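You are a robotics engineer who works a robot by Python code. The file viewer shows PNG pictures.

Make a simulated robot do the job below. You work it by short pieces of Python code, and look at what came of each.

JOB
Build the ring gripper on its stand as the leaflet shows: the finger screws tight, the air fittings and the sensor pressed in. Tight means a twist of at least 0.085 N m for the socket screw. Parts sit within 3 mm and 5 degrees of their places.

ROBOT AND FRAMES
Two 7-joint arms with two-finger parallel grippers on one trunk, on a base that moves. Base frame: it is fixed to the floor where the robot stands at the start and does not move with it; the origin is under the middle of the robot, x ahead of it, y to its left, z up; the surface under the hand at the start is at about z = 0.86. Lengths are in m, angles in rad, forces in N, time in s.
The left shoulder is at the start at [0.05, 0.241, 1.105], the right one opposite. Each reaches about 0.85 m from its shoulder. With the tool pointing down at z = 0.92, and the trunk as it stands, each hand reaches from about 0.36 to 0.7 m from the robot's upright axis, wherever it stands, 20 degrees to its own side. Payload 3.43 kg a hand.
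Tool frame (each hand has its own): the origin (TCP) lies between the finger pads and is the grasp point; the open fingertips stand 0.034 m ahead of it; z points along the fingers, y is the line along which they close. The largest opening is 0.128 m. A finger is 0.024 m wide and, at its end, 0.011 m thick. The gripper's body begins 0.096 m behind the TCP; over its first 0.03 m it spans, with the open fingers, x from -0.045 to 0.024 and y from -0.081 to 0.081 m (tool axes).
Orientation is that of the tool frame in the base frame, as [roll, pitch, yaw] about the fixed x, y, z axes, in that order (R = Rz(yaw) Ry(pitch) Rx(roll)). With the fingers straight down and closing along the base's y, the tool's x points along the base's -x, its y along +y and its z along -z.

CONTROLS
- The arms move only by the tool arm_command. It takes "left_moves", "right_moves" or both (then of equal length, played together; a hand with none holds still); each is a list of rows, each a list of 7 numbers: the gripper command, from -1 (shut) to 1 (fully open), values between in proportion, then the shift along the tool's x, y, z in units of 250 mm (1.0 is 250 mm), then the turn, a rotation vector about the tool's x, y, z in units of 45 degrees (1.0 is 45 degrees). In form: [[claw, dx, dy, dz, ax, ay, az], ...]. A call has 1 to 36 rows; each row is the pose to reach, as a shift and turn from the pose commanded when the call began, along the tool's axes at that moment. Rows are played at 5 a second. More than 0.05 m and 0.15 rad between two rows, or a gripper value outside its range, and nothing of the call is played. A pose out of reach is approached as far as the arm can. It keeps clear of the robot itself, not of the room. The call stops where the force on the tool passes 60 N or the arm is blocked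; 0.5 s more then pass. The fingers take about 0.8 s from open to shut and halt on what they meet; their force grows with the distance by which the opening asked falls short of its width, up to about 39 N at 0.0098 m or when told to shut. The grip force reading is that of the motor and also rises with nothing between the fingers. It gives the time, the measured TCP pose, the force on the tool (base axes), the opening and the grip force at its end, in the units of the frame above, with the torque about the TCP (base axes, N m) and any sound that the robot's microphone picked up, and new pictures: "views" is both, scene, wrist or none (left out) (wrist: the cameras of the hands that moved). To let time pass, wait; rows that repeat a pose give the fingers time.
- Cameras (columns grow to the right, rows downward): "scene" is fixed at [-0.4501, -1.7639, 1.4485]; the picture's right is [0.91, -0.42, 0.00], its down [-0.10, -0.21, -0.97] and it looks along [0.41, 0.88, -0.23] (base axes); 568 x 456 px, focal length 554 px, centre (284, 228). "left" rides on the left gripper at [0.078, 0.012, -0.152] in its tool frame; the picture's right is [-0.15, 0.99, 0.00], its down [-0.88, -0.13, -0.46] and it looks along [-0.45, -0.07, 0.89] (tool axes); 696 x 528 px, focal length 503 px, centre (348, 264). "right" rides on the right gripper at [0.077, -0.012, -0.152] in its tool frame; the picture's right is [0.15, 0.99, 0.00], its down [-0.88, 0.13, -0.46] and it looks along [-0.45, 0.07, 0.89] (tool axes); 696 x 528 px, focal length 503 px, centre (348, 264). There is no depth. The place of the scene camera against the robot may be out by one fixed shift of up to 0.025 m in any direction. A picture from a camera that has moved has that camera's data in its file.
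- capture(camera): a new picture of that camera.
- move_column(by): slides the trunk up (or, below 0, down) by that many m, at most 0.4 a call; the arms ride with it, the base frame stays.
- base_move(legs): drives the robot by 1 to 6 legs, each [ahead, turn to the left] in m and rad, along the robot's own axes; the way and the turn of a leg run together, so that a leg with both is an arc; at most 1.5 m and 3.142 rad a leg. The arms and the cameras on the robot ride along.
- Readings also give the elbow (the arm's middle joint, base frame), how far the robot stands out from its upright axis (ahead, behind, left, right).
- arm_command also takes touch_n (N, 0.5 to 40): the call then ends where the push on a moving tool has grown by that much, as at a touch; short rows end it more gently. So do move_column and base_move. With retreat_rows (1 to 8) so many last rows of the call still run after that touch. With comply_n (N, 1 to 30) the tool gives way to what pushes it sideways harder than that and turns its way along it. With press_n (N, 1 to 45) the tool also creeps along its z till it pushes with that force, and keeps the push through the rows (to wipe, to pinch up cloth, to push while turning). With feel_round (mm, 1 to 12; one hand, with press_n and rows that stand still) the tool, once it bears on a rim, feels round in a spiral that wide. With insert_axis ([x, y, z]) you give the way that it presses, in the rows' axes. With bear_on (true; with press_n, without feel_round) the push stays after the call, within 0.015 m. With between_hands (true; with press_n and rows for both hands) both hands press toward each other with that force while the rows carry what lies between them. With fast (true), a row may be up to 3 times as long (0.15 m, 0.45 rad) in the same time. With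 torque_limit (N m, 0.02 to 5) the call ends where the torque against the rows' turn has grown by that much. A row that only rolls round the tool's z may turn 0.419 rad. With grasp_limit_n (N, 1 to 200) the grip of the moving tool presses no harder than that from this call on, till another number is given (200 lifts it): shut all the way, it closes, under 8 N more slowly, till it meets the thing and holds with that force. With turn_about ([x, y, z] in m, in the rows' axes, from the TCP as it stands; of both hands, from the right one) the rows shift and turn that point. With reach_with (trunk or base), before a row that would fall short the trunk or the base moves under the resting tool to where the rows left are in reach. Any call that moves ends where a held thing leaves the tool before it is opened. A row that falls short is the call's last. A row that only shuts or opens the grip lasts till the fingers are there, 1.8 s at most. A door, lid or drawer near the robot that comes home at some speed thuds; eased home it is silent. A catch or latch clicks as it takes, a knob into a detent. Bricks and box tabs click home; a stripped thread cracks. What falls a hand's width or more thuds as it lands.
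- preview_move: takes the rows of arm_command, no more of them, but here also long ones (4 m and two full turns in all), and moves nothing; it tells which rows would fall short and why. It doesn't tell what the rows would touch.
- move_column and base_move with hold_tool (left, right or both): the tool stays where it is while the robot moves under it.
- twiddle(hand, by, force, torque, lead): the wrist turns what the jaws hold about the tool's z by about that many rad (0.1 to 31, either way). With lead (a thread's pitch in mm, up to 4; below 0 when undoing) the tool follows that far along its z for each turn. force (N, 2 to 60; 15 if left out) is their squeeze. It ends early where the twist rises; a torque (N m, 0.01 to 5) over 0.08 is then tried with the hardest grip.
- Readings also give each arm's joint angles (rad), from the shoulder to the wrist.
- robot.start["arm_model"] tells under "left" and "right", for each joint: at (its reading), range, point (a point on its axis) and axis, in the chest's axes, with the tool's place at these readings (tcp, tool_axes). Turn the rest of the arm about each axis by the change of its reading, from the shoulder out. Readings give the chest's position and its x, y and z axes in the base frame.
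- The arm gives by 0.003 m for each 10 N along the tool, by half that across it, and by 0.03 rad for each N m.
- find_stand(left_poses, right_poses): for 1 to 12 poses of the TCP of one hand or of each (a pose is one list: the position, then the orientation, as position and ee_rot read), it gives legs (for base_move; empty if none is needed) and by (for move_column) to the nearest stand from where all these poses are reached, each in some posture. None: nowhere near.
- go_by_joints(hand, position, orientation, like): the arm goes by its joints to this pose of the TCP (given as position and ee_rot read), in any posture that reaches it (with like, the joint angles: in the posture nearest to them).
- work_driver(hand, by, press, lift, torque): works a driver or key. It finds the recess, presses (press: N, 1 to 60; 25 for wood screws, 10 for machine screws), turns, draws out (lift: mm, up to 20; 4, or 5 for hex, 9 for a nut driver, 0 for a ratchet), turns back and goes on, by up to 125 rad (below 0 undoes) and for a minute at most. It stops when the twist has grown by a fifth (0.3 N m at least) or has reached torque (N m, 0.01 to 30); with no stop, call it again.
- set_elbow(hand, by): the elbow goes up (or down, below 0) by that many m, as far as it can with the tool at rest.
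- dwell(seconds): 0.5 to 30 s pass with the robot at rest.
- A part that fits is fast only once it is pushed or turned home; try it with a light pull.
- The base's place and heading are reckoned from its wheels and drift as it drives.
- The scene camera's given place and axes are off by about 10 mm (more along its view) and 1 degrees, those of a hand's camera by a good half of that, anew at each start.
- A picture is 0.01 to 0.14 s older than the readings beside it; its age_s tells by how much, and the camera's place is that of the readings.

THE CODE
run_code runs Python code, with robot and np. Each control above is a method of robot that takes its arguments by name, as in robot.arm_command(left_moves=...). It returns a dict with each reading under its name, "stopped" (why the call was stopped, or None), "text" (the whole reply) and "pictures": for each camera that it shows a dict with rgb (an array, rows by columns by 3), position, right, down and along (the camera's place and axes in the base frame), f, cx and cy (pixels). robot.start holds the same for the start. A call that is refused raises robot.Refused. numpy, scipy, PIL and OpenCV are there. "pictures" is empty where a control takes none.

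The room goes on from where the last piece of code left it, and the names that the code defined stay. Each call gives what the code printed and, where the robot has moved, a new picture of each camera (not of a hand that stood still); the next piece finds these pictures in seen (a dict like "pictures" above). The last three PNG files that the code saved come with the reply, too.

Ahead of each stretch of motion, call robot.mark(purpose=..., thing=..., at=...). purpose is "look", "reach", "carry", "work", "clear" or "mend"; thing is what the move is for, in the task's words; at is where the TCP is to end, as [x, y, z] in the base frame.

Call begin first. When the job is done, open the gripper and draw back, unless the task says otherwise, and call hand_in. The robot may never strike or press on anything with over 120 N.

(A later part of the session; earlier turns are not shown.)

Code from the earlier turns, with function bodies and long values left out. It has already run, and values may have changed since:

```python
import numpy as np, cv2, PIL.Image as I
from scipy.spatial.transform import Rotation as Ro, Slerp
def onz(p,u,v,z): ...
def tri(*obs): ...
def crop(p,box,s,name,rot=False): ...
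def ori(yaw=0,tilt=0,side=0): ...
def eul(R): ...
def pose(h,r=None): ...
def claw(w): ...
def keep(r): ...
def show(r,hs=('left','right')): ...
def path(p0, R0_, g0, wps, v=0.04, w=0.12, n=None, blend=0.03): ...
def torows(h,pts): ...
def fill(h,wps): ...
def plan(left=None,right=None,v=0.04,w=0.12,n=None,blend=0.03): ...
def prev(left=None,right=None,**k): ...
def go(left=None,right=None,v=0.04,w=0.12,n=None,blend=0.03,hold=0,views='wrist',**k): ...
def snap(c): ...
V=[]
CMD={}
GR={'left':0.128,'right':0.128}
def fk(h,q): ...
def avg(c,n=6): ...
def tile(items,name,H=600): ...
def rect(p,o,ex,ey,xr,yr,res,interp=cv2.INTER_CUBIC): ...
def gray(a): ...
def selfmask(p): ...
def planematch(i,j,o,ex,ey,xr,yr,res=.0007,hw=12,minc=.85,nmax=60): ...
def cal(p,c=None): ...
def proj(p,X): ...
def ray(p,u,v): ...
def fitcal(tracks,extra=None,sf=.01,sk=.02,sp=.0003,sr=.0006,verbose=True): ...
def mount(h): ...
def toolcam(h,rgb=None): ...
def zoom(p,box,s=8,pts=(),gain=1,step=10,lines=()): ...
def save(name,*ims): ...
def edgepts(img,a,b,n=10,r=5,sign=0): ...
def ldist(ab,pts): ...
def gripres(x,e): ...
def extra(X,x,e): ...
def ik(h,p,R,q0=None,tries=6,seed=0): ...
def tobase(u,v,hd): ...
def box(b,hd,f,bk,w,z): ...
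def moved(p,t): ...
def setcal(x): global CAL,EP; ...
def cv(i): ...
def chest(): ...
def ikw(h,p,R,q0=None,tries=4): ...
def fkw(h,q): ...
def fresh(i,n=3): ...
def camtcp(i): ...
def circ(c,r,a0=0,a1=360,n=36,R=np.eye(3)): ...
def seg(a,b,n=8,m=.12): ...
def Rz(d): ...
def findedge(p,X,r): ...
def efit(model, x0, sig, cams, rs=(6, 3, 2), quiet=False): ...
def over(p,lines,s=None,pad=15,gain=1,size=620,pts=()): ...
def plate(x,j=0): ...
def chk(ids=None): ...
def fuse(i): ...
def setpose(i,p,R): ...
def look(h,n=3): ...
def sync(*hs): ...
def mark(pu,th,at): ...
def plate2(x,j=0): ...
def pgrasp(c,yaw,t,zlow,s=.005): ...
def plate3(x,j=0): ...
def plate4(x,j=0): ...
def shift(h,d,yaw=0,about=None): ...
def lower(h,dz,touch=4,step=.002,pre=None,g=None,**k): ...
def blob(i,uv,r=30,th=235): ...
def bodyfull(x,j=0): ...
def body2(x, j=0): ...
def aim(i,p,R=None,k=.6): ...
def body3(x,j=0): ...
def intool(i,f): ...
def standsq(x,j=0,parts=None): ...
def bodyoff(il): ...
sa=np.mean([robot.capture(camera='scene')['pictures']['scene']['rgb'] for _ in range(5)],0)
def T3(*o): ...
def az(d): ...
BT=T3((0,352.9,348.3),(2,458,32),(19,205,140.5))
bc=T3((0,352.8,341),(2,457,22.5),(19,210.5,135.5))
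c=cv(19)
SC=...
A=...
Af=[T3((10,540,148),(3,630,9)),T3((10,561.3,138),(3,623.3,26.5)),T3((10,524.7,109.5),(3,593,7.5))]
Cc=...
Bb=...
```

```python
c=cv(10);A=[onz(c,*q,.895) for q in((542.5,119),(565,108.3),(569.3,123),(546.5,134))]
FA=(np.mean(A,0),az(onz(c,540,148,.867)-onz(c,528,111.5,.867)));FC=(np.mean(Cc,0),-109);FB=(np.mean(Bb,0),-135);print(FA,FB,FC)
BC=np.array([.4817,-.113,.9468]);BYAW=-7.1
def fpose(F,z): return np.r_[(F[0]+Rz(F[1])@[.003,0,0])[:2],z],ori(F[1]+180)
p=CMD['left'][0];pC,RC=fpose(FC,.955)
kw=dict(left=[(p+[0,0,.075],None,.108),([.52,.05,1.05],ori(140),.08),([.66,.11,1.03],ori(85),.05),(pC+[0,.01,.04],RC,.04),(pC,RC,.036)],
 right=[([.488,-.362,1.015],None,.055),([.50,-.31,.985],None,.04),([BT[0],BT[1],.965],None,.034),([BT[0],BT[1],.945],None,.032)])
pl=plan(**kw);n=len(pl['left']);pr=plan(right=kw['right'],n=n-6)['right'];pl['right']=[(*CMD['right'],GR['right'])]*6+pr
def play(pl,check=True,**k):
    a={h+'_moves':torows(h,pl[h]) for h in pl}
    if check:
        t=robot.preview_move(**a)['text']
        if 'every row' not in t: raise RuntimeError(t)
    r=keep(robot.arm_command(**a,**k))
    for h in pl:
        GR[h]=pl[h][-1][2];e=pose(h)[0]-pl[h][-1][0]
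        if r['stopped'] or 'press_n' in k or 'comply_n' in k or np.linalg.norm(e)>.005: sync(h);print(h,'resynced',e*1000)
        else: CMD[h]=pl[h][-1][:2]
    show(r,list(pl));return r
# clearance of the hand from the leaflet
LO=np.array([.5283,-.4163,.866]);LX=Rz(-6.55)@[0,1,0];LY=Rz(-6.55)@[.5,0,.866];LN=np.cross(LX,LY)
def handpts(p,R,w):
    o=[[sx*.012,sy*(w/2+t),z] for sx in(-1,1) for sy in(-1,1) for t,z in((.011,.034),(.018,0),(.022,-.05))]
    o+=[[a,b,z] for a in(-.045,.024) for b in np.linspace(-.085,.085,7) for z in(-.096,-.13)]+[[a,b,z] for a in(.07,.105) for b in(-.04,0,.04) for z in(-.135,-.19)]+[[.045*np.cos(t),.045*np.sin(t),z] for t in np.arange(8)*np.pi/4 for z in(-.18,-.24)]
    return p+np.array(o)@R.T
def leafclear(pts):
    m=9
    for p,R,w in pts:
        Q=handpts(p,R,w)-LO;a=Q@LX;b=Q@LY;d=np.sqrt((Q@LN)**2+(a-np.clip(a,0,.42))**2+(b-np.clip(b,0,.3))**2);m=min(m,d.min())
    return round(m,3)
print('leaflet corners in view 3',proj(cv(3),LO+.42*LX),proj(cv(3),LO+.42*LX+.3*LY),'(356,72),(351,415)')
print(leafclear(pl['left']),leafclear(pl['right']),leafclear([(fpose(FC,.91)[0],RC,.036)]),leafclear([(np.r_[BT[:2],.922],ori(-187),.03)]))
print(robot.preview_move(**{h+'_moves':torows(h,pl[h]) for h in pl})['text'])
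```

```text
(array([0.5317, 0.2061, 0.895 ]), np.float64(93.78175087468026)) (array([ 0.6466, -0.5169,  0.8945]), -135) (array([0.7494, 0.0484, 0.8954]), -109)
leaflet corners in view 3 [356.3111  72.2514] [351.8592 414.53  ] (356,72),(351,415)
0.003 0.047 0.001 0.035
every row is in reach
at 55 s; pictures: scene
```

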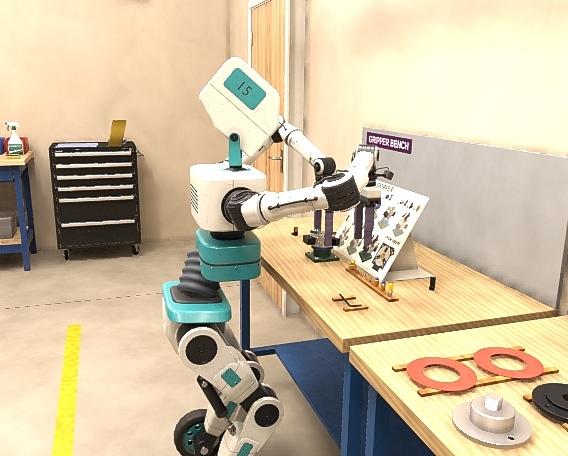

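```python
RC=ori(FC[1]+360,10);tipC=np.r_[(FC[0]+Rz(FC[1])@[.004,0,0])[:2],.877];gC=tipC-RC@[0,0,.034]
lw=[(p+[0,0,.075],None,.108),([.52,.05,1.05],ori(200),.08),([.67,.12,1.03],ori(240,7),.05),(gC+[0,.012,.08],RC,.04),(gC+[0,0,.035],RC,.036)]
pl=plan(left=lw);n=len(pl['left']);pl['right']=[(*CMD['right'],GR['right'])]*6+plan(right=kw['right'],n=n-6)['right']
print(leafclear(pl['left']),leafclear(pl['right']),leafclear([(gC,RC,.036)]))
from scipy.spatial.distance import cdist
print('hands',min(cdist(handpts(*a),handpts(*b)).min() for a,b in zip(pl['left'],pl['right'])))
t=robot.preview_move(**{h+'_moves':torows(h,pl[h]) for h in pl})['text'];print(t);prev(left=lw+[(gC,RC)])
if 'every row' in t and leafclear(pl['left'])>.025:
    mark('clear','gripper body',p+[0,0,.075]);r=go(left=[(None,None,.106)])
    pl['left']=plan(left=lw,n=n)['left']
    mark('reach','brass centre pin',[BT[0],BT[1],.922]);r=play(pl);il=look('left');ir=look('right')
```

```text
0.054 0.047 0.057
hands 0.09266463609700926
every row is in reach
19 rows: every row is in reach
left err mm [-0.3  0.1  0.6] rad [-0.0013 -0.     -0.    ]
t 57.0 stopped: None
left [0.4812, -0.1136, 0.9545] [3.135, 0.002, -0.123] F [0.2, -0.2, -0.1] T [0.01, 0.03, -0.05] w 0.1058 g 0.1 q [2.293, 0.202, -2.1, 1.805, -0.895, 1.148, 1.279]
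  > left joints allow a turn about the tool's z of: [4.538, -2.269]
  > stops so far: 1
t 61.1 stopped: None
left [0.7489, 0.0536, 0.9437] [-3.14, 0.17, 1.242] F [0.5, 0.3, -0.2] T [0.01, 0.03, -0.03] w 0.0372 g 0.1 q [1.864, 0.321, -2.131, 0.66, -0.864, 1.513, 1.623]
right [0.4997, -0.2866, 0.9458] [-3.14, 0.003, -0.126] F [-0.8, 0.5, 0.1] T [0.01, 0.05, 0.0] w 0.032 g 0.1 q [1.85, 0.658, -1.667, 1.845, -1.337, 1.583, 1.159]
  > left joints allow a turn about the tool's z of: [4.712, -1.396]
  > right joints allow a turn about the tool's z of: [1.92, -4.189]
  > stops so far: 1
view 28 left cam/read/fk - cmd mm [-1.   3.1 -3.1] [-1.1  3.4 -1.8] [-1.2  1.5 -2.1] mrad [4.  0.1 1.5]
view 29 right cam/read/fk - cmd mm [0.6 3.  0.6] [-2.4  4.   0.8] [-1.8  3.   0.4] mrad [ 1.7  1.4 -3.7]
at 61 s; pictures: scene, right, left
```

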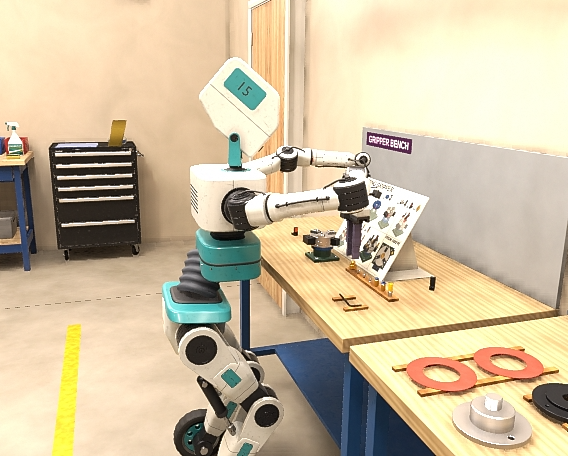

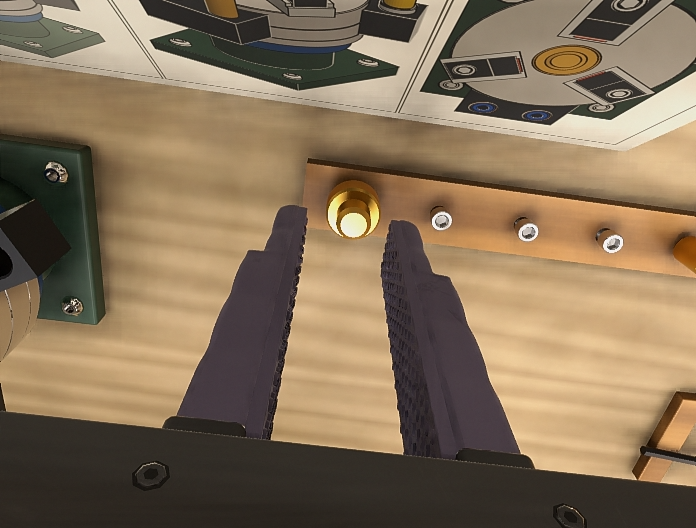

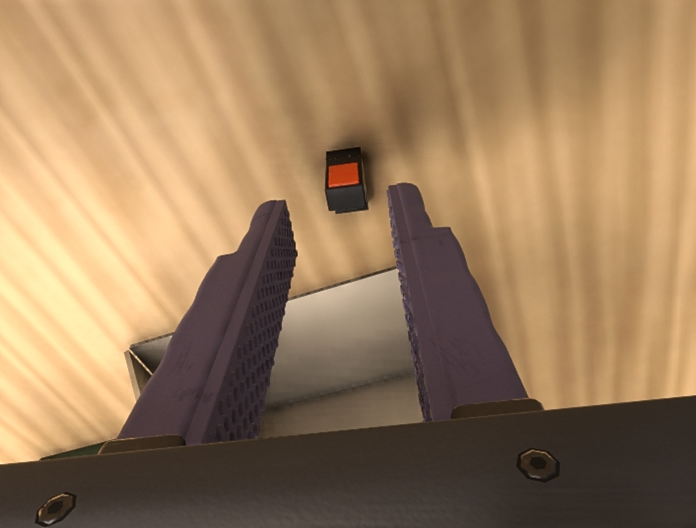

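```python
def adopt(i):
    CMD[V[i]['cam']]=V[i]['pose'];V[i]['cmd']=V[i]['pose']
adopt(28);adopt(29)
def hidden(o,X,boxes):
    h=np.zeros(len(X),bool)
    for c,R,lo_,hi in boxes:
        a=R.T@(o-c);d=(X-c)@R-a;d[np.abs(d)<1e-9]=1e-9
        t1=(np.array(lo_)+1e-4-a)/d;t2=(np.array(hi)-1e-4-a)/d;tn=np.minimum(t1,t2).max(1);tf=np.maximum(t1,t2).min(1);h|=(tn<tf)&(tn<1)&(tf>0)
    return h
def padboxes(i,m=.0008):
    p,R=V[i]['pose'];w=V[i]['w']/2
    return [(p,R,(-.012-m,w-m,-.1),(.012+m,w+.013,.034+m)),(p,R,(-.012-m,-w-.013,-.1),(.012+m,-w+m,.034+m)),(p,R,(-.013,w,-.1),(.013,w+.021,.005)),(p,R,(-.013,-w-.021,-.1),(.013,-w,.005)),(p,R,(-.05,-.1,-.15),(.027,.1,-.095))]
FS=np.array([.030,.0153,.0105,.035,.007,.0225,.0038])
def fedges(x,s=None):
    L,W,T,H,F,XH,RH=FS if s is None else s;c=np.array(x[:3]);R=Rz(x[3])
    if len(x)>4: R=R@Ro.from_rotvec([x[4],x[5],0],degrees=True).as_matrix()
    pr=[(0,0),(L,0),(L,F),(T,F),(T,H),(0,H)];P_=lambda q,y:c+R@[q[0],y*W/2,q[1]];o=[]
    for k in range(6):
        if k!=3: o.append(seg(P_(pr[k],-1),P_(pr[k],1),n=8))
        for y in(-1,1): o.append(seg(P_(pr[k],y),P_(pr[(k+1)%6],y),n=10 if k in(0,2,3,5) else 5))
    o.append(circ(P_((XH,F),0),RH,n=20,R=R))
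    return o,[(c,R,(0,-W/2,0),(L,W/2,F)),(c,R,(0,-W/2,0),(T,W/2,H)),(c,R,(-.0014,-W/2+.001,.018),(0.0002,W/2-.001,H-.001))]
def visible(lines,boxes,i):
    return [~hidden(cv(i)['position'],X,boxes+padboxes(i)) for X in lines]
def ffit(ids,x0,sig,shape=False,rs=(5,3,2,1.5),name=None):
    x=np.array(x0,float)
    if shape: x=np.r_[x,FS];sig=list(sig)+[.001]*7
    sp=(lambda x:(x[:-7],x[-7:])) if shape else (lambda x:(x,None))
    for rr in (rs,(2,1.5)):
        vis=[visible(*fedges(*sp(x)),i) for i in ids]
        mod=lambda x,j:[X[m] for X,m in zip(fedges(*sp(x))[0],vis[j]) if m.sum()>2]
        x=efit(mod,x,sig,[cv(i) for i in ids],rr,quiet=rr is rs)
    if name: save(name,*[over(cv(i),mod(x,j),gain=1.8,size=1300//max(2,len(ids))) for j,i in enumerate(ids)])
    return x
f0=lambda F:[*(F[0]-Rz(F[1])@[.005,0,0])[:2],.86,F[1]]
xB=ffit([8,6],f0(FB),[.002,.002,.001,3],True,(2,1.5),'a.png');FS=xB[4:]
xC=ffit([28],f0(FC),[.002,.002,.0003,3],name='b.png')
def brass(x,j=0):
    c=np.array(x[:3]);return [circ(c,x[3],n=24),circ(c-[0,0,.002],x[4],110,240,16),circ(c-[0,0,.0135],x[5],70,130,10),circ(c-[0,0,.0135],x[5],220,280,10),circ(c-[0,0,x[6]],x[5],-80,70,16)]
c=cv(29);xb=efit(brass,[*onz(c,353,224,.8975),.0055,.0075,.0125,.0245],[.002,.002,1e-5,.001,.001,.001,.002],[c],(3,2,1.5));save('c.png',over(c,brass(xb)))
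```

```text
fit [   0.7515    0.0533    0.8595 -111.2868] sd [0.0001 0.0001 0.0003 0.2767] rms 0.38
fit [ 0.5019 -0.2907  0.8975  0.0057  0.0063  0.0117  0.0271] sd [0.0001 0.     0.     0.     0.0001 0.0001 0.0005] rms 0.3
at 61 s; pictures: a.png, b.png, c.png
```

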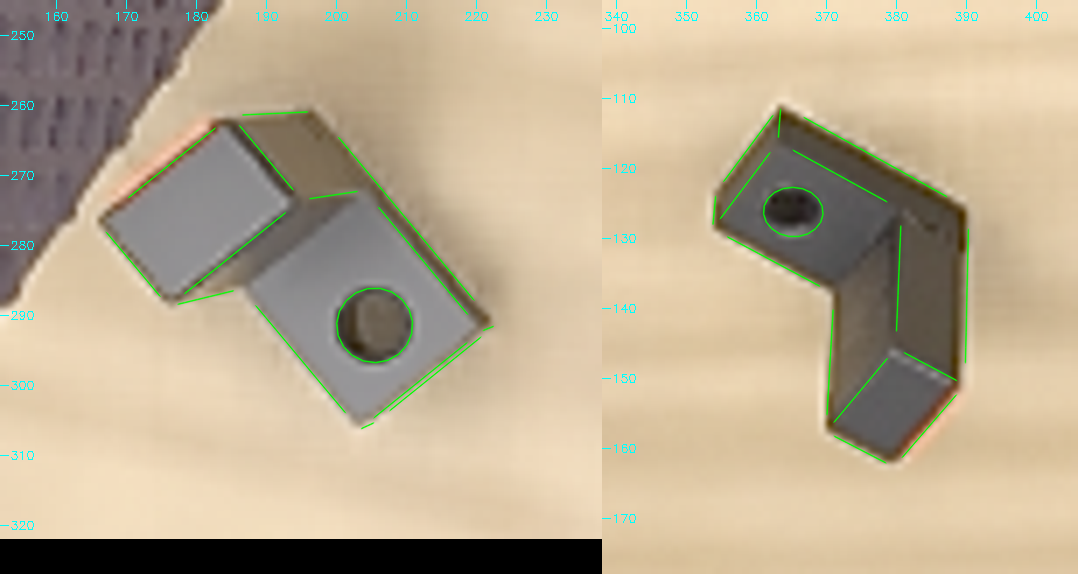

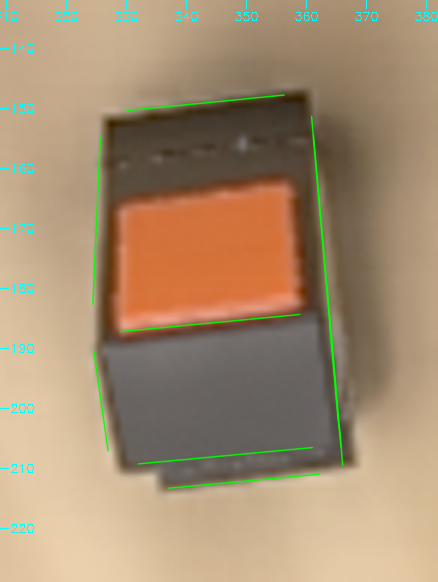

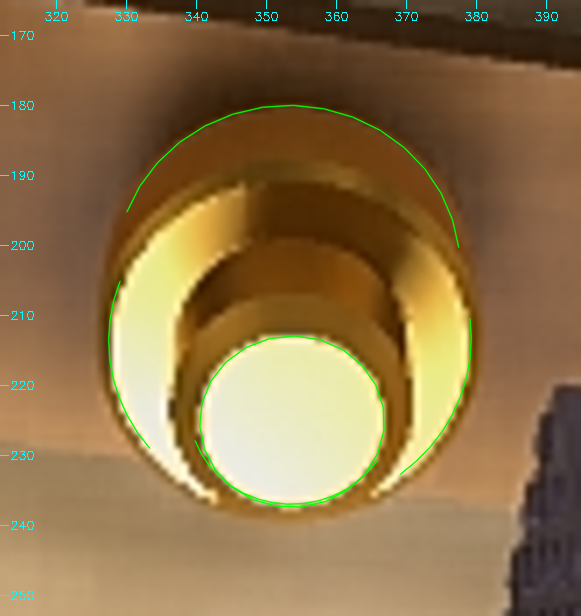

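```python
print(FS,xB[:4])
c=cv(28);b=[onz(c,*q,.86) for q in((326.2,151.5),(360.8,147))];print(b,np.linalg.norm(b[0]-b[1]),az(b[0]-b[1]))
for H in(.894,.895,.896):
    t=np.array([onz(c,*q,H) for q in((326.3,189.3),(361.7,184.8),(364.7,207),(329,210.7))]);print(H,t[:2].mean(0)-np.mean(b,0),t.mean(0),az(t[0]+t[3]-t[1]-t[2]),np.linalg.norm(t[:2].mean(0)-t[2:].mean(0)))
FC=(t.mean(0),-110.)
RC=ori(FC[1]+360,10);tipC=np.r_[(FC[0]+Rz(FC[1])@[.003,0,0])[:2],.8785];gC=tipC-RC@[0,0,.034]
gB=np.r_[xb[:2],.922]
mark('reach','brass centre pin',gB)
r=go(left=[(gC+[0,0,.022],RC,.034),(gC,RC,.028)],right=[(gB+[0,0,.013],ori(-187),.03),(gB,ori(-187),.026)],v=.015,blend=.005)
r=go(left=[(None,None,0.)],right=[(None,None,0.)],grasp_limit_n=25);il=look('left');ir=look('right')
save('a.png',zoom(il,(290,160,400,290),6,gain=1.8),zoom(ir,(290,180,400,300),6,gain=1.2))
```

```text
[0.0289 0.0159 0.0103 0.0352 0.0078 0.0217 0.0038] [   0.6504   -0.5134    0.8593 -135.1947]
[array([0.7441, 0.0561, 0.86  ]), array([0.7591, 0.0508, 0.86  ])] 0.01591919437416547 160.57184013700473
0.894 [-0.0006 -0.0009  0.034 ] [0.7493 0.0477 0.894 ] 160.0199957282342 0.010229834790645122
0.895 [-0.0004 -0.0004  0.035 ] [0.7495 0.0483 0.895 ] 160.01999572823414 0.010173227605561138
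0.896 [-0.0001  0.0001  0.036 ] [0.7497 0.0488 0.896 ] 160.01999572823422 0.010116620420477148
left err mm [ 1.8 -2.1  0.1] rad [0.0032 0.0015 0.0058]
right err mm [ 1.3 -1.   0.2] rad [-0.0001  0.004  -0.0038]
t 62.2 stopped: None
left [0.7525, 0.0494, 0.9121] [-3.139, 0.172, 1.228] F [-0.5, 0.3, 0.6] T [0.0, -0.01, -0.03] w 0.0284 g 0.1 q [1.805, 0.309, -2.129, 0.642, -0.874, 1.47, 1.599]
right [0.5032, -0.2917, 0.9222] [3.141, 0.004, -0.126] F [0.4, -0.3, 1.2] T [0.0, 0.0, 0.0] w 0.026 g 0.2 q [1.808, 0.67, -1.691, 1.854, -1.381, 1.548, 1.15]
  > left joints allow a turn about the tool's z of: [4.538, -1.396]
  > right joints allow a turn about the tool's z of: [1.92, -4.014]
  > stops so far: 1
left err mm [ 1.9 -2.2  0.3] rad [0.0032 0.0015 0.0058]
right err mm [ 1.3 -1.   0.3] rad [-0.0001  0.004  -0.0038]
t 63.4 stopped: None
left [0.7526, 0.0493, 0.9123] [-3.139, 0.172, 1.228] F [-0.2, -0.1, 0.4] T [0.02, -0.01, 0.0] w 0.015 g 23.9 q [1.805, 0.309, -2.129, 0.644, -0.876, 1.47, 1.599]
right [0.5032, -0.2917, 0.9223] [3.141, 0.004, -0.126] F [-0.6, 0.4, -0.6] T [0.0, 0.03, -0.02] w 0.0142 g 20.8 q [1.808, 0.67, -1.691, 1.854, -1.382, 1.548, 1.15]
  > left joints allow a turn about the tool's z of: [4.538, -1.396]
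  > right joints allow a turn about the tool's z of: [1.92, -4.014]
  > stops so far: 1
view 30 left cam/read/fk - cmd mm [ 1.3 -3.  -0.1] [ 1.9 -2.2  0.3] [ 1.  -2.9 -0.5] mrad [4.1 0.7 4.6]
view 31 right cam/read/fk - cmd mm [ 2.4 -1.4  1.4] [ 1.3 -1.   0.3] [ 0.1 -1.8 -0.3] mrad [ 0.2  3.6 -3.3]
at 63 s; pictures: scene, right, left, a.png
```

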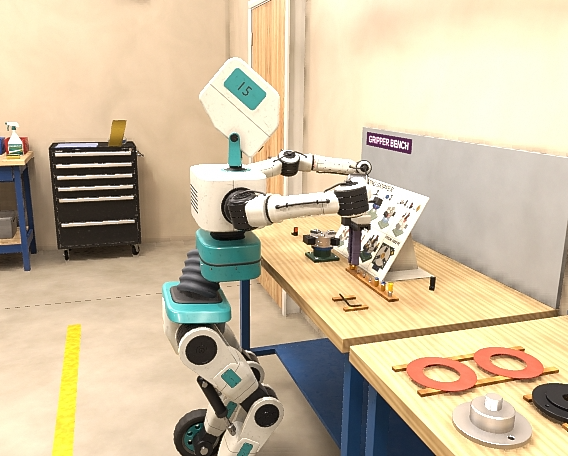

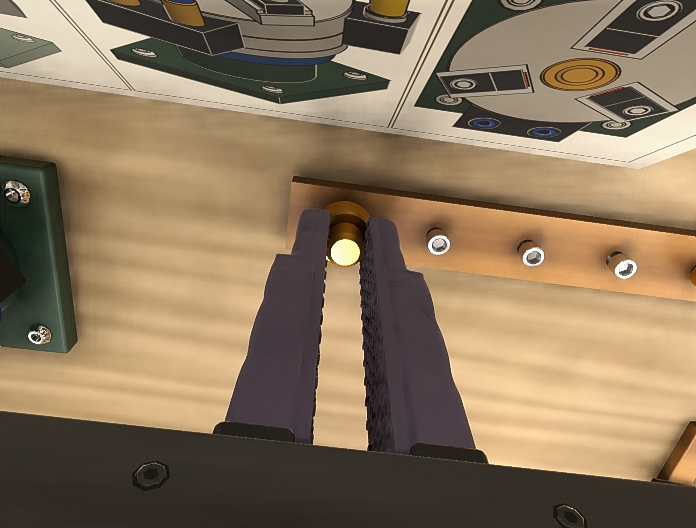

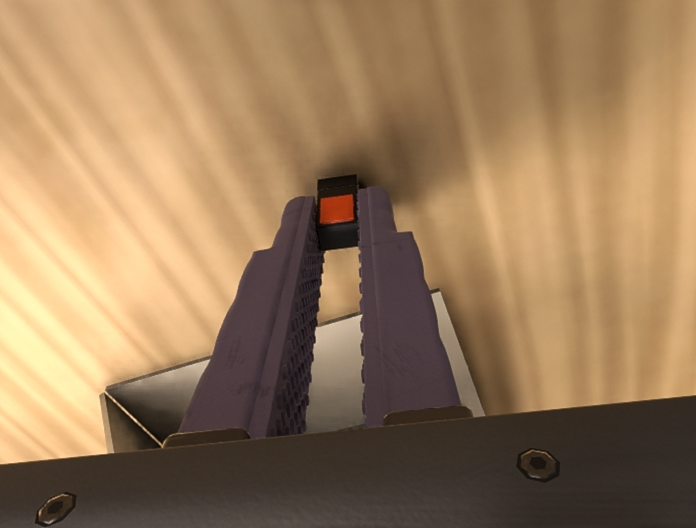

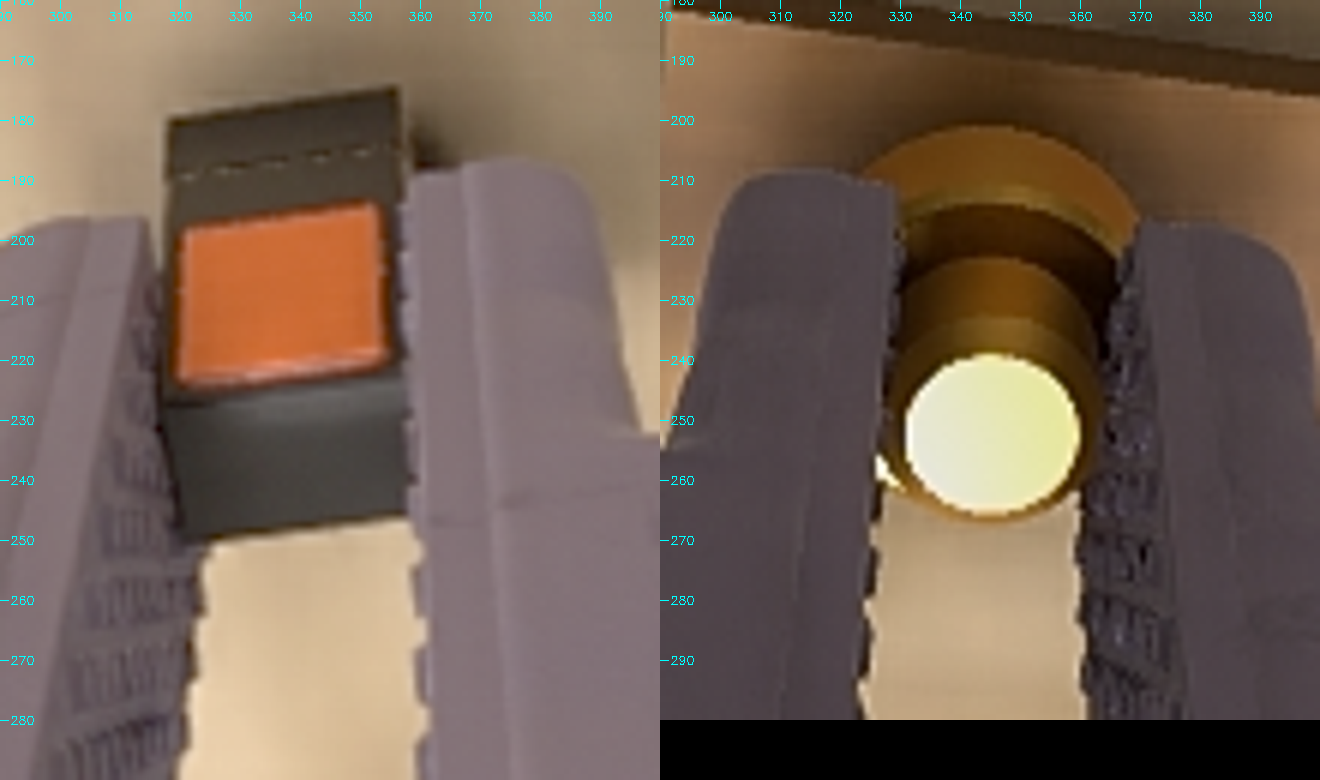

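```python
FS=np.array([.029,.016,.0102,.036,.008,.0218,.0038])
def held(i,X,Rw=np.eye(3)):
    p0,R_=V[i]['pose'];return R_.T@(np.asarray(X)-p0),R_.T@Rw
hB=held(31,onz(cv(31),345.3,252.4,.8975));print(hB[0])
c=cv(30);b=[onz(c,*q,.86) for q in((317.7,179.8),(356.7,174.3))];ya=az(V[30]['pose'][1][:,1])-90;print(az(b[0]-b[1])+90,ya)
hC=held(30,np.mean(b,0),Rz(ya));print(hC[0])
def half(i,k=.5):
    h=V[i]['cam'];p,R=CMD[h];pf,Rf=V[i]['pose'];CMD[h]=(p+k*(pf-p),Ro.from_rotvec(k*Ro.from_matrix(Rf@R.T).as_rotvec()).as_matrix()@R);V[i]['cmd']=CMD[h]
half(30);half(31)
pr,Rr_=CMD['right'];pL=CMD['left'][0];R=ori(-187);t=np.r_[BC[:2],1.02]-R@np.r_[hB[0][:2],0]
pl=plan(right=[(pr+[0,0,.06],R),([.495,-.27,1.04],R),(t+[0,-.02,.03],R),(t,R)],left=[(pL+[0,.003,.06],None),([.68,.12,1.03],ori(245,10)),([.52,.13,1.03],ori(240,10))],v=.03,blend=.025)
print(leafclear(pl['left']),leafclear(pl['right']),min(cdist(handpts(*a),handpts(*b)).min() for a,b in zip(pl['left'],pl['right'])))
mark('carry','brass centre pin',t-[0,0,.022]);r=play(pl);ir=look('right');il=look('left')
```

```text
[-0.001   0.0001  0.025 ]
250.66968595925732 -109.73842944708575
[ 0.0125 -0.      0.0505]
0.055 0.041 0.11523326723245304
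t 66.5 stopped: None
left [0.5211, 0.1279, 1.0302] [3.14, 0.178, 1.048] F [-0.7, -0.8, 0.3] T [0.0, 0.01, 0.0] w 0.0149 g 24.1 q [2.461, 1.007, -2.175, 1.868, -0.937, 1.562, 1.929]
right [0.4814, -0.1128, 1.0189] [-3.141, 0.002, -0.117] F [-0.3, 0.2, -2.2] T [-0.03, -0.03, 0.01] w 0.0142 g 20.7 q [1.986, 0.159, -1.566, 1.597, -1.157, 1.628, 1.424]
  > left joints allow a turn about the tool's z of: [5.061, -1.222]
  > right joints allow a turn about the tool's z of: [2.269, -4.363]
  > stops so far: 1
view 32 right cam/read/fk - cmd mm [ 0.3  0.8 -0.6] [-1.3  0.2 -1.1] [-1.5 -0.6 -1.7] mrad [1.6 1.5 4.4]
view 33 left cam/read/fk - cmd mm [-0.2 -0.6 -0.7] [ 1.1 -2.1  0.2] [ 0.7 -2.2 -0.8] mrad [-2.7  0.8 -0.5]
at 66 s; pictures: scene, right, left
```

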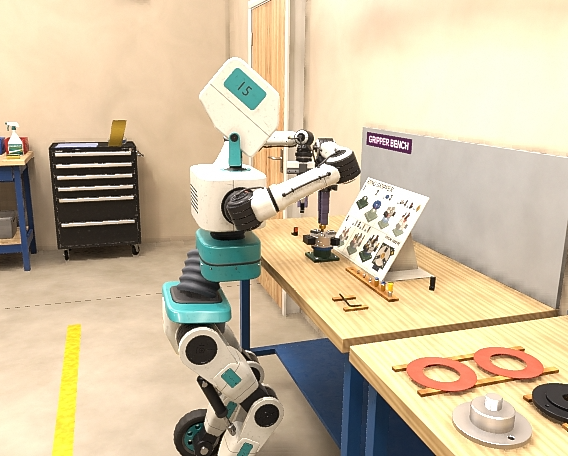

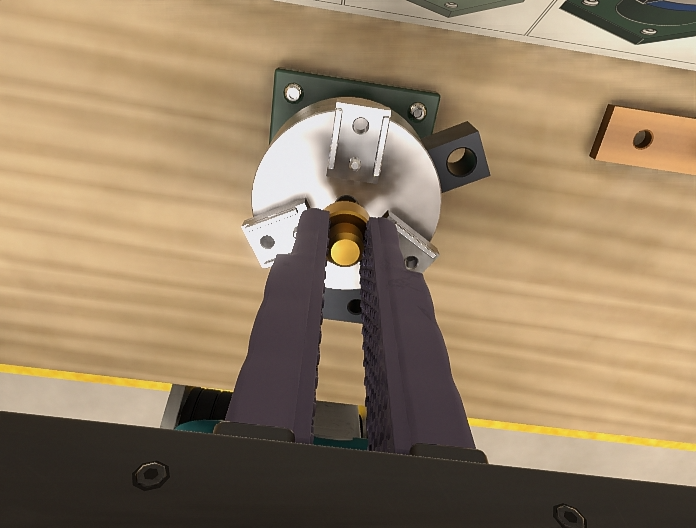

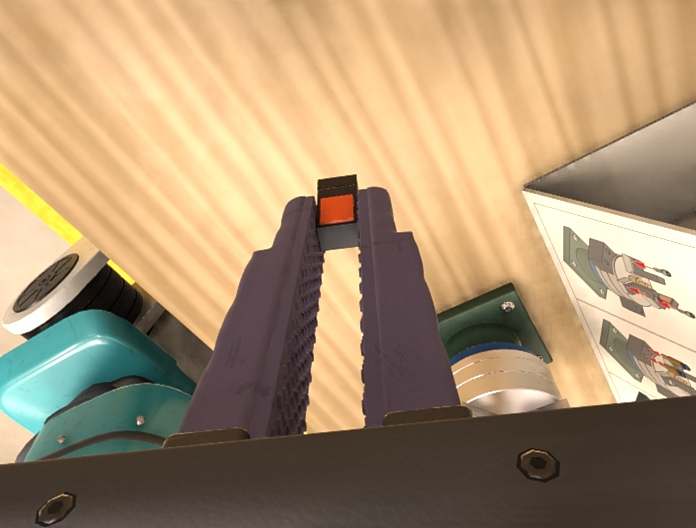

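```python
def cylboxes(c,r,z0,z1): return [(np.array(c,float),Rz(a),(-r*.99,-r*.27,z0),(r*.99,r*.27,z1)) for a in range(0,180,30)]
PLACED={'brass':False,'f':[], 'fit':[], 'sens':False}
def bedges(x):
    c=np.array(x[:3]);R=Rz(x[3]);o=[];bx=cylboxes(c,.0435,-.046,-.0008)
    if len(x)>4: R=Ro.from_rotvec([x[4],x[5],0],degrees=True).as_matrix()@R
    for a0,a1 in((18,60),(60,102),(140,180),(180,220),(-102,-60),(-60,-18)): o.append(circ(c-[0,0,.0003],.0449,a0,a1,10,R))
    if not PLACED['brass']: o.append(circ(c,.0061,n=20))
    else: bx+=cylboxes(c,.013,0,.015)+cylboxes(c,.008,0,.028)
    for k,a in enumerate((0,120,240)):
        Q=R@Rz(a);T=lambda u,v:c+Q@[u,v,.008];bx.append((c,Q,(.016,-.012,0),(.048,.012,.008)))
        o+=[seg(T(.0482,-.009),T(.0482,.009)),seg(T(.016,-.011),T(.016,.011)),circ(T(.04,0),.0034,n=16)]
        if k in PLACED['f']: bx+=[(c,Q,(.016,-.009,.008),(.048,.009,.023)),(c,Q,(.016,-.009,.008),(.029,.009,.045))]
    Q=R@Rz(-60);T=lambda u,v:c+Q@[u,v,-.004];bx.append((c,Q,(.04,-.011,-.028),(.068,.011,-.004)))
    o+=[seg(T(.046,-.011),T(.068,-.011)),seg(T(.046,.011),T(.068,.011)),seg(T(.068,-.011),T(.068,.011)),circ(T(.057,0),.0071,n=20)]
    if PLACED['sens']: bx+=cylboxes(T(.057,0),.009,-.001,.03)
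    Q=R@Rz(180);o+=[seg(T(.066,-.026),T(.066,.026),n=16),seg(T(.04,-.026),T(.066,-.026)),seg(T(.04,.026),T(.066,.026)),circ(T(.056,.014),.0043,n=16),circ(T(.056,-.014),.0043,n=16)]
    for s in PLACED['fit']: bx+=cylboxes(T(.056,s*.014),.008,-.001,.028)
    return o,bx
def bfit(i,extra=(),name=None,sig=(.002,.002,.0007,1.),x0=None,rs=(6,3,2),more=()):
    x=np.r_[BC,BYAW] if x0 is None else np.array(x0);xs=x.copy()
    for rr in(rs,(2,1.5)):
        L_,bx=bedges(x);vis=visible(L_,bx+list(extra),i)
        def mod(x,j):
            o=[]
            for X,m in zip(bedges(x)[0],vis):
                idx=np.flatnonzero(m)
                o+=[X[g] for g in np.split(idx,np.flatnonzero(np.diff(idx)>1)+1) if len(g)>2]
            return o
        x=efit(mod,x,sig,[cv(i)],rr,quiet=rr is rs)
    if name: save(name,over(cv(i),mod(x,0)+list(more),gain=1.3,size=1000))
    return x
def hw(i,h):
    p0,R_=V[i]['pose'];return p0+R_@h[0],R_@h[1]
print(blob(31,(345,252),17,190),blob(32,(345,252),17,170))
t,_=hw(32,hB);xf=bfit(32,cylboxes(t,.0135,-.028,0),'a.png');print('offset mm',(xf[:3]-t)*1000)
save('b.png',zoom(33,(430,275,570,420),6))
```

```text
(np.float64(345.2040816326531), np.float64(252.35374149659864), np.float64(13.680870333281758)) (np.float64(341.8755980861244), np.float64(252.9090909090909), np.float64(11.534883286137944))
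fit [ 0.4818 -0.1132  0.9461 -6.9217] sd [0.0001 0.     0.0002 0.0654] rms 0.41
offset mm [  0.9372  -0.3634 -47.7336]
at 66 s; pictures: a.png, b.png
```

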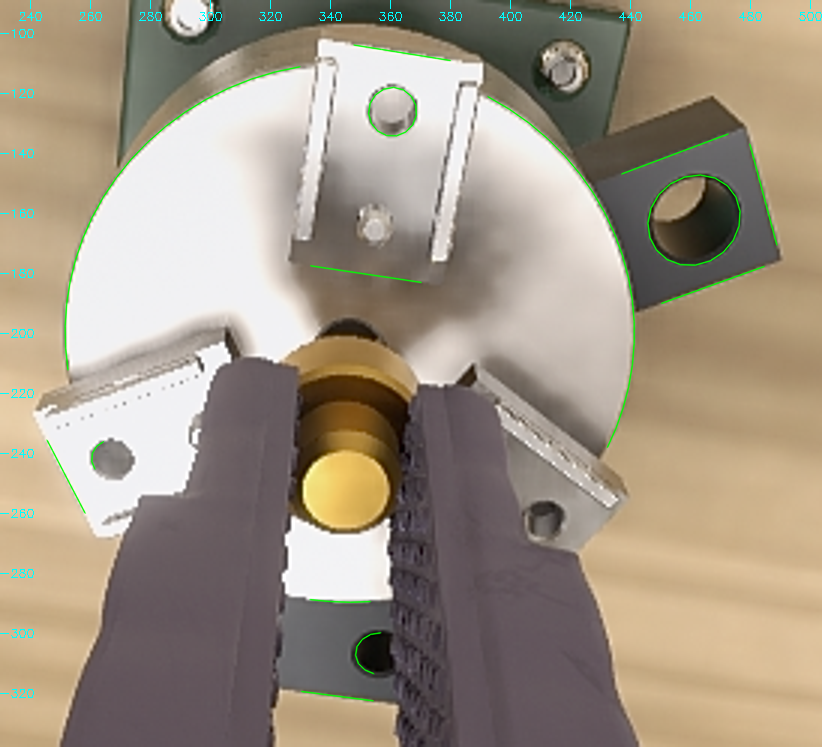

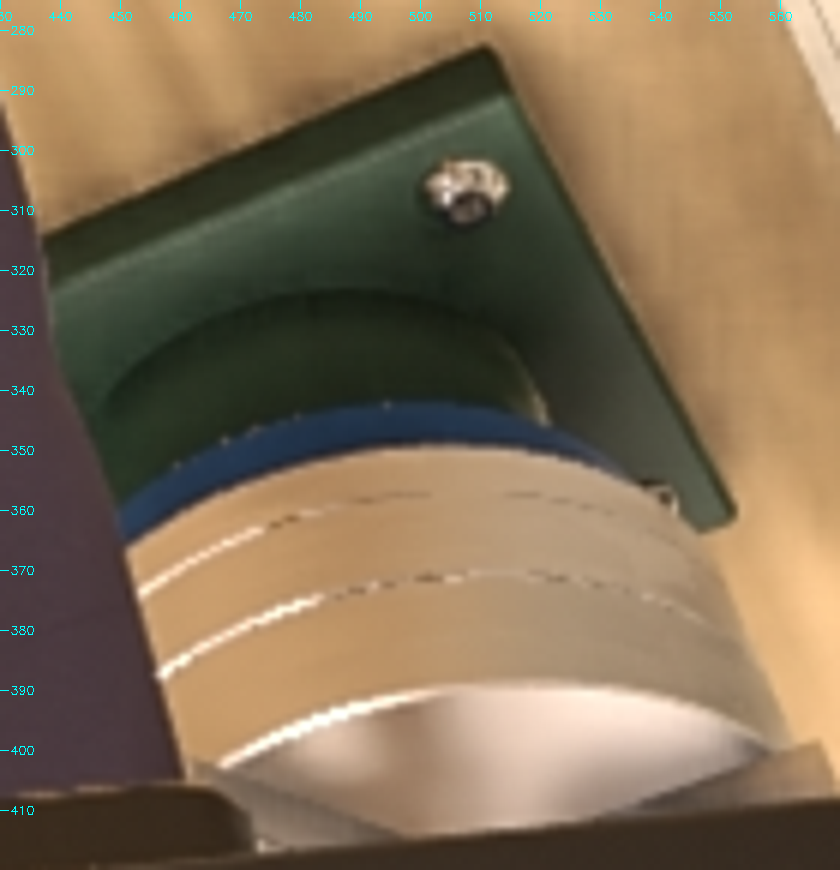

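```python
r=lower('right',.022,5,step=.002,pre=shift('right',[.0006,-.0003,-.005]));ir=look('right')
t,_=hw(ir,hB);xf=bfit(ir,cylboxes(t,.0135,-.028,0));print('offset mm',(xf[:3]-t)*1000)
```

```text
went mm [ -0.8  -0.2 -19.2]
t 69.6 stopped: stopped in row 12 (right hand): the force on the tool changed by as much as was asked; the commanded pose now lies on the row's line, as far along as the tool got
right [0.4825, -0.1135, 0.9958] [-3.141, 0.002, -0.117] F [0.1, 0.6, 0.1] T [0.03, 0.01, 0.0] w 0.0142 g 20.5 q [1.951, 0.166, -1.592, 1.628, -1.192, 1.588, 1.433]
  > right joints allow a turn about the tool's z of: [2.269, -4.538]
  > stops so far: 1
  > stopped in row 12 (right hand): the force on the tool changed by as much as was asked; the commanded pose now lies on the row's line, as far along as the tool got
view 34 right cam/read/fk - cmd mm [ 0.6 -0.3  0.6] [ 0.1  0.3 -0.1] [-0.1 -0.3  0.1] mrad [ 0.2  0.1 -1.3]
fit [ 0.4814 -0.1133  0.947  -6.9885] sd [0.0001 0.     0.0001 0.058 ] rms 0.44
offset mm [ -0.2662   0.5353 -24.1069]
at 70 s; pictures: scene, right
```

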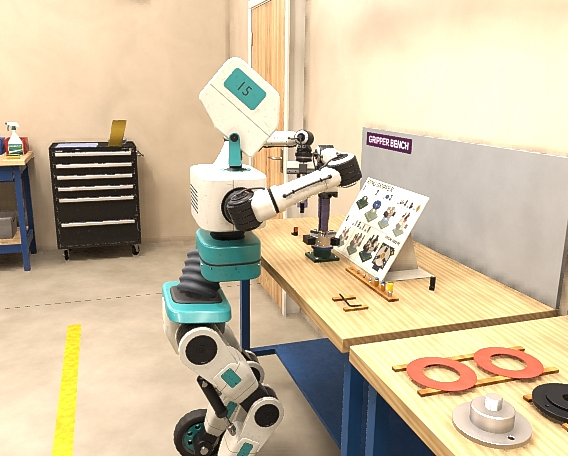

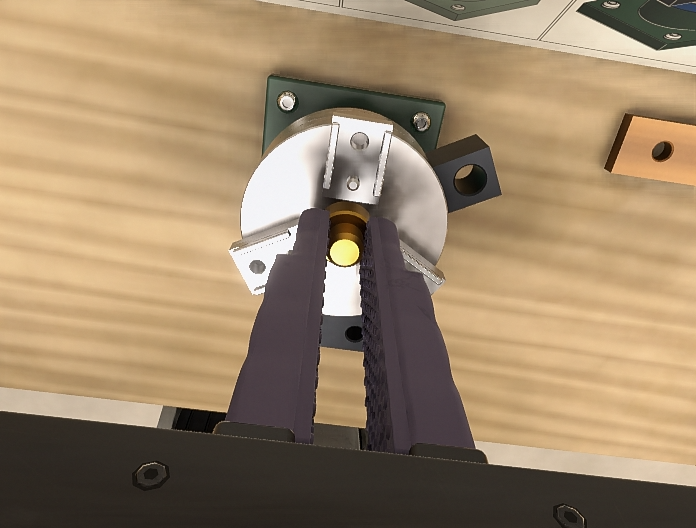

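```python
PLACED['brass']=True;BC=np.array([.4816,-.1132,.9466]);BYAW=-6.95
FB=(np.r_[(xB[:3]+Rz(xB[3])@[.005,0,0])[:2],.896],xB[3])
def fgrasp(F,tilt,off=.003):
    R=ori(F[1]+180,tilt);return np.r_[(F[0]+Rz(F[1])@[off,0,0])[:2],.879]-R@[0,0,.034],R
def jawpose(k,x=None):
    x=np.r_[BC,BYAW] if x is None else x;Q=Rz(x[3]+120*k);return x[:3]+Q@[.040-FS[5],0,.008],Q
def tcpfor(h,X,Q):
    R=Q@h[1].T;return X-R@h[0],R
for tl in(0,8,12,16):
    g,R=fgrasp(FB,tl);X,Q=jawpose(0);R2=ori(BYAW+180,tl);print(tl,leafclear([(g+[0,0,z],R,.03) for z in np.arange(0,.12,.01)]),leafclear([(X+Q@[.008,0,.019+z]-R2@[0,0,.034],R2,.03) for z in np.arange(0,.08,.01)]))
gB,RB=fgrasp(FB,13,.002);pr=CMD['right'][0]
tC,RtC=tcpfor(hC,*jawpose(2));print(tC,eul(RtC))
rw=[(pr+[0,0,.05],None,.021),([.48,-.27,1.05],ori(-225,3),.03),([.53,-.51,1.03],ori(-290,10),.036),(gB+[-.025,-.03,.08],RB,.036),(gB+[-.003,-.003,.035],RB,.036)]
lw=[([.49,.06,1.065],ori(236,10)),(tC+[0,.03,.06],RtC),(tC+[0,0,.04],RtC),(tC+[0,0,.016],RtC)]
def stagger(first,second,delay,**k):
    (h1,w1),(h2,w2)=first,second;a=plan(**{h1:w1},**k)[h1];b=[(*CMD[h2],GR[h2])]*delay+plan(**{h2:w2},v=.028,blend=.02)[h2]
    n=max(len(a),len(b));pl={h1:a+[a[-1]]*(n-len(a)),h2:b+[b[-1]]*(n-len(b))}
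    print('rows',len(a),len(b),'leaflet',leafclear(pl['left']),leafclear(pl['right']),'hands',round(min(cdist(handpts(*a),handpts(*b)).min() for a,b in zip(pl['left'],pl['right'])),3));return pl
pl=stagger(('right',rw),('left',lw),6);print(robot.preview_move(**{h+'_moves':torows(h,pl[h]) for h in pl})['text'])
```

```text
0 0.001 0.091
8 0.017 0.067
12 0.026 0.053
16 0.035 0.04
[ 0.4685 -0.1308  1.0065] [-3.1395064894219793, 0.17094106377700147, 0.9262520455941452]
rows 23 19 leaflet 0.122 0.043 hands 0.116
every row is in reach
at 70 s; pictures: scene
```

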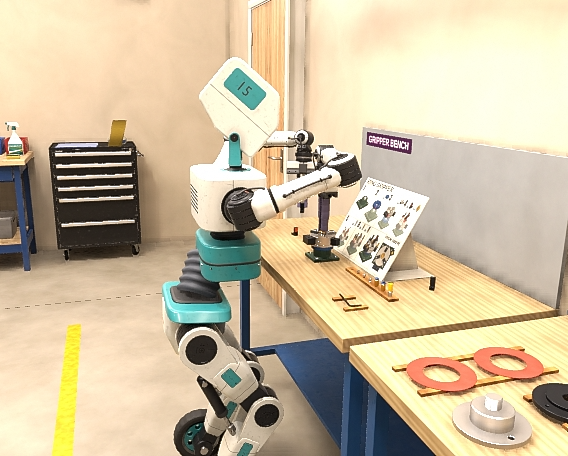

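```python
mark('clear','brass centre pin',pr+[0,0,.05]);r=go(right=[(None,None,.02)])
pl=stagger(('right',rw),('left',lw),6)
mark('carry','finger',tC);r=play(pl);ir=look('right');il=look('left')
def foff(i,h,k,name='a.png'):
    X,Q=hw(i,h);ed,bx=fedges([*X,az(Q[:,0])]);xf=bfit(i,bx,name,more=[e[m] for e,m in zip(ed,visible(ed,bx,i)) if m.sum()>2]);Xt,Qt=jawpose(k,xf)
    d=(Xt+Qt@[.006,0,0])-(X+Q@[.006,0,0]);e=Ro.from_matrix(Qt@Q.T).as_rotvec();print('offset mm',d*1000,'radial/tang',Qt.T@d*1000,'rot deg',np.degrees(e));return d,e,X
d,e,X=foff(il,hC,2)
xB2=ffit([ir],[*xB[:2],.86,xB[3]],[.002,.002,.0003,3],name='b.png')
```

```text
right err mm [-1.2 -1.4  0.4] rad [-0.0014  0.0003 -0.0005]
t 70.4 stopped: None
right [0.4812, -0.1152, 0.9963] [-3.141, 0.002, -0.117] F [-0.5, -0.2, 0.0] T [-0.01, -0.02, 0.03] w 0.02 g 0.0 q [1.951, 0.169, -1.592, 1.632, -1.192, 1.588, 1.435]
  > right joints allow a turn about the tool's z of: [2.269, -4.538]
  > stops so far: 1
rows 23 19 leaflet 0.122 0.043 hands 0.116
t 75.5 stopped: None
right [0.634, -0.5266, 0.9499] [-3.136, 0.225, -2.36] F [-0.3, -0.3, 0.8] T [0.0, 0.0, 0.02] w 0.0352 g 0.0 q [1.852, 0.815, -1.834, 1.066, -1.234, 1.438, 2.436]
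left [0.4694, -0.1322, 1.025] [-3.14, 0.171, 0.928] F [-0.3, 0.8, -1.1] T [-0.02, -0.01, 0.01] w 0.0149 g 23.8 q [2.323, 0.279, -1.979, 1.712, -0.728, 1.255, 2.239]
  > left joints allow a turn about the tool's z of: [5.585, -1.396]
  > right joints allow a turn about the tool's z of: [0.524, -5.411]
  > stops so far: 1
view 35 right cam/read/fk - cmd mm [-2.9 -0.8  4.5] [-3.   0.2  2.8] [-2.6 -0.1  3.3] mrad [-4.7 -2.5 -0.6]
view 36 left cam/read/fk - cmd mm [ 1.  -1.5  1.4] [ 0.9 -1.4  2.5] [ 1.1 -2.   1.7] mrad [ 1.  -0.1  1.5]
fit [ 0.481  -0.1132  0.947  -6.9879] sd [0.     0.     0.0001 0.0364] rms 0.34
offset mm [ -1.567    1.5329 -17.4467] radial/tang [ -0.2816  -2.174  -17.4467] rot deg [-0.0545  0.0059 -0.1245]
fit [   0.6502   -0.513     0.8593 -134.9747] sd [0.0001 0.0001 0.0002 0.1669] rms 0.3
at 75 s; pictures: scene, right, left, a.png, b.png
```

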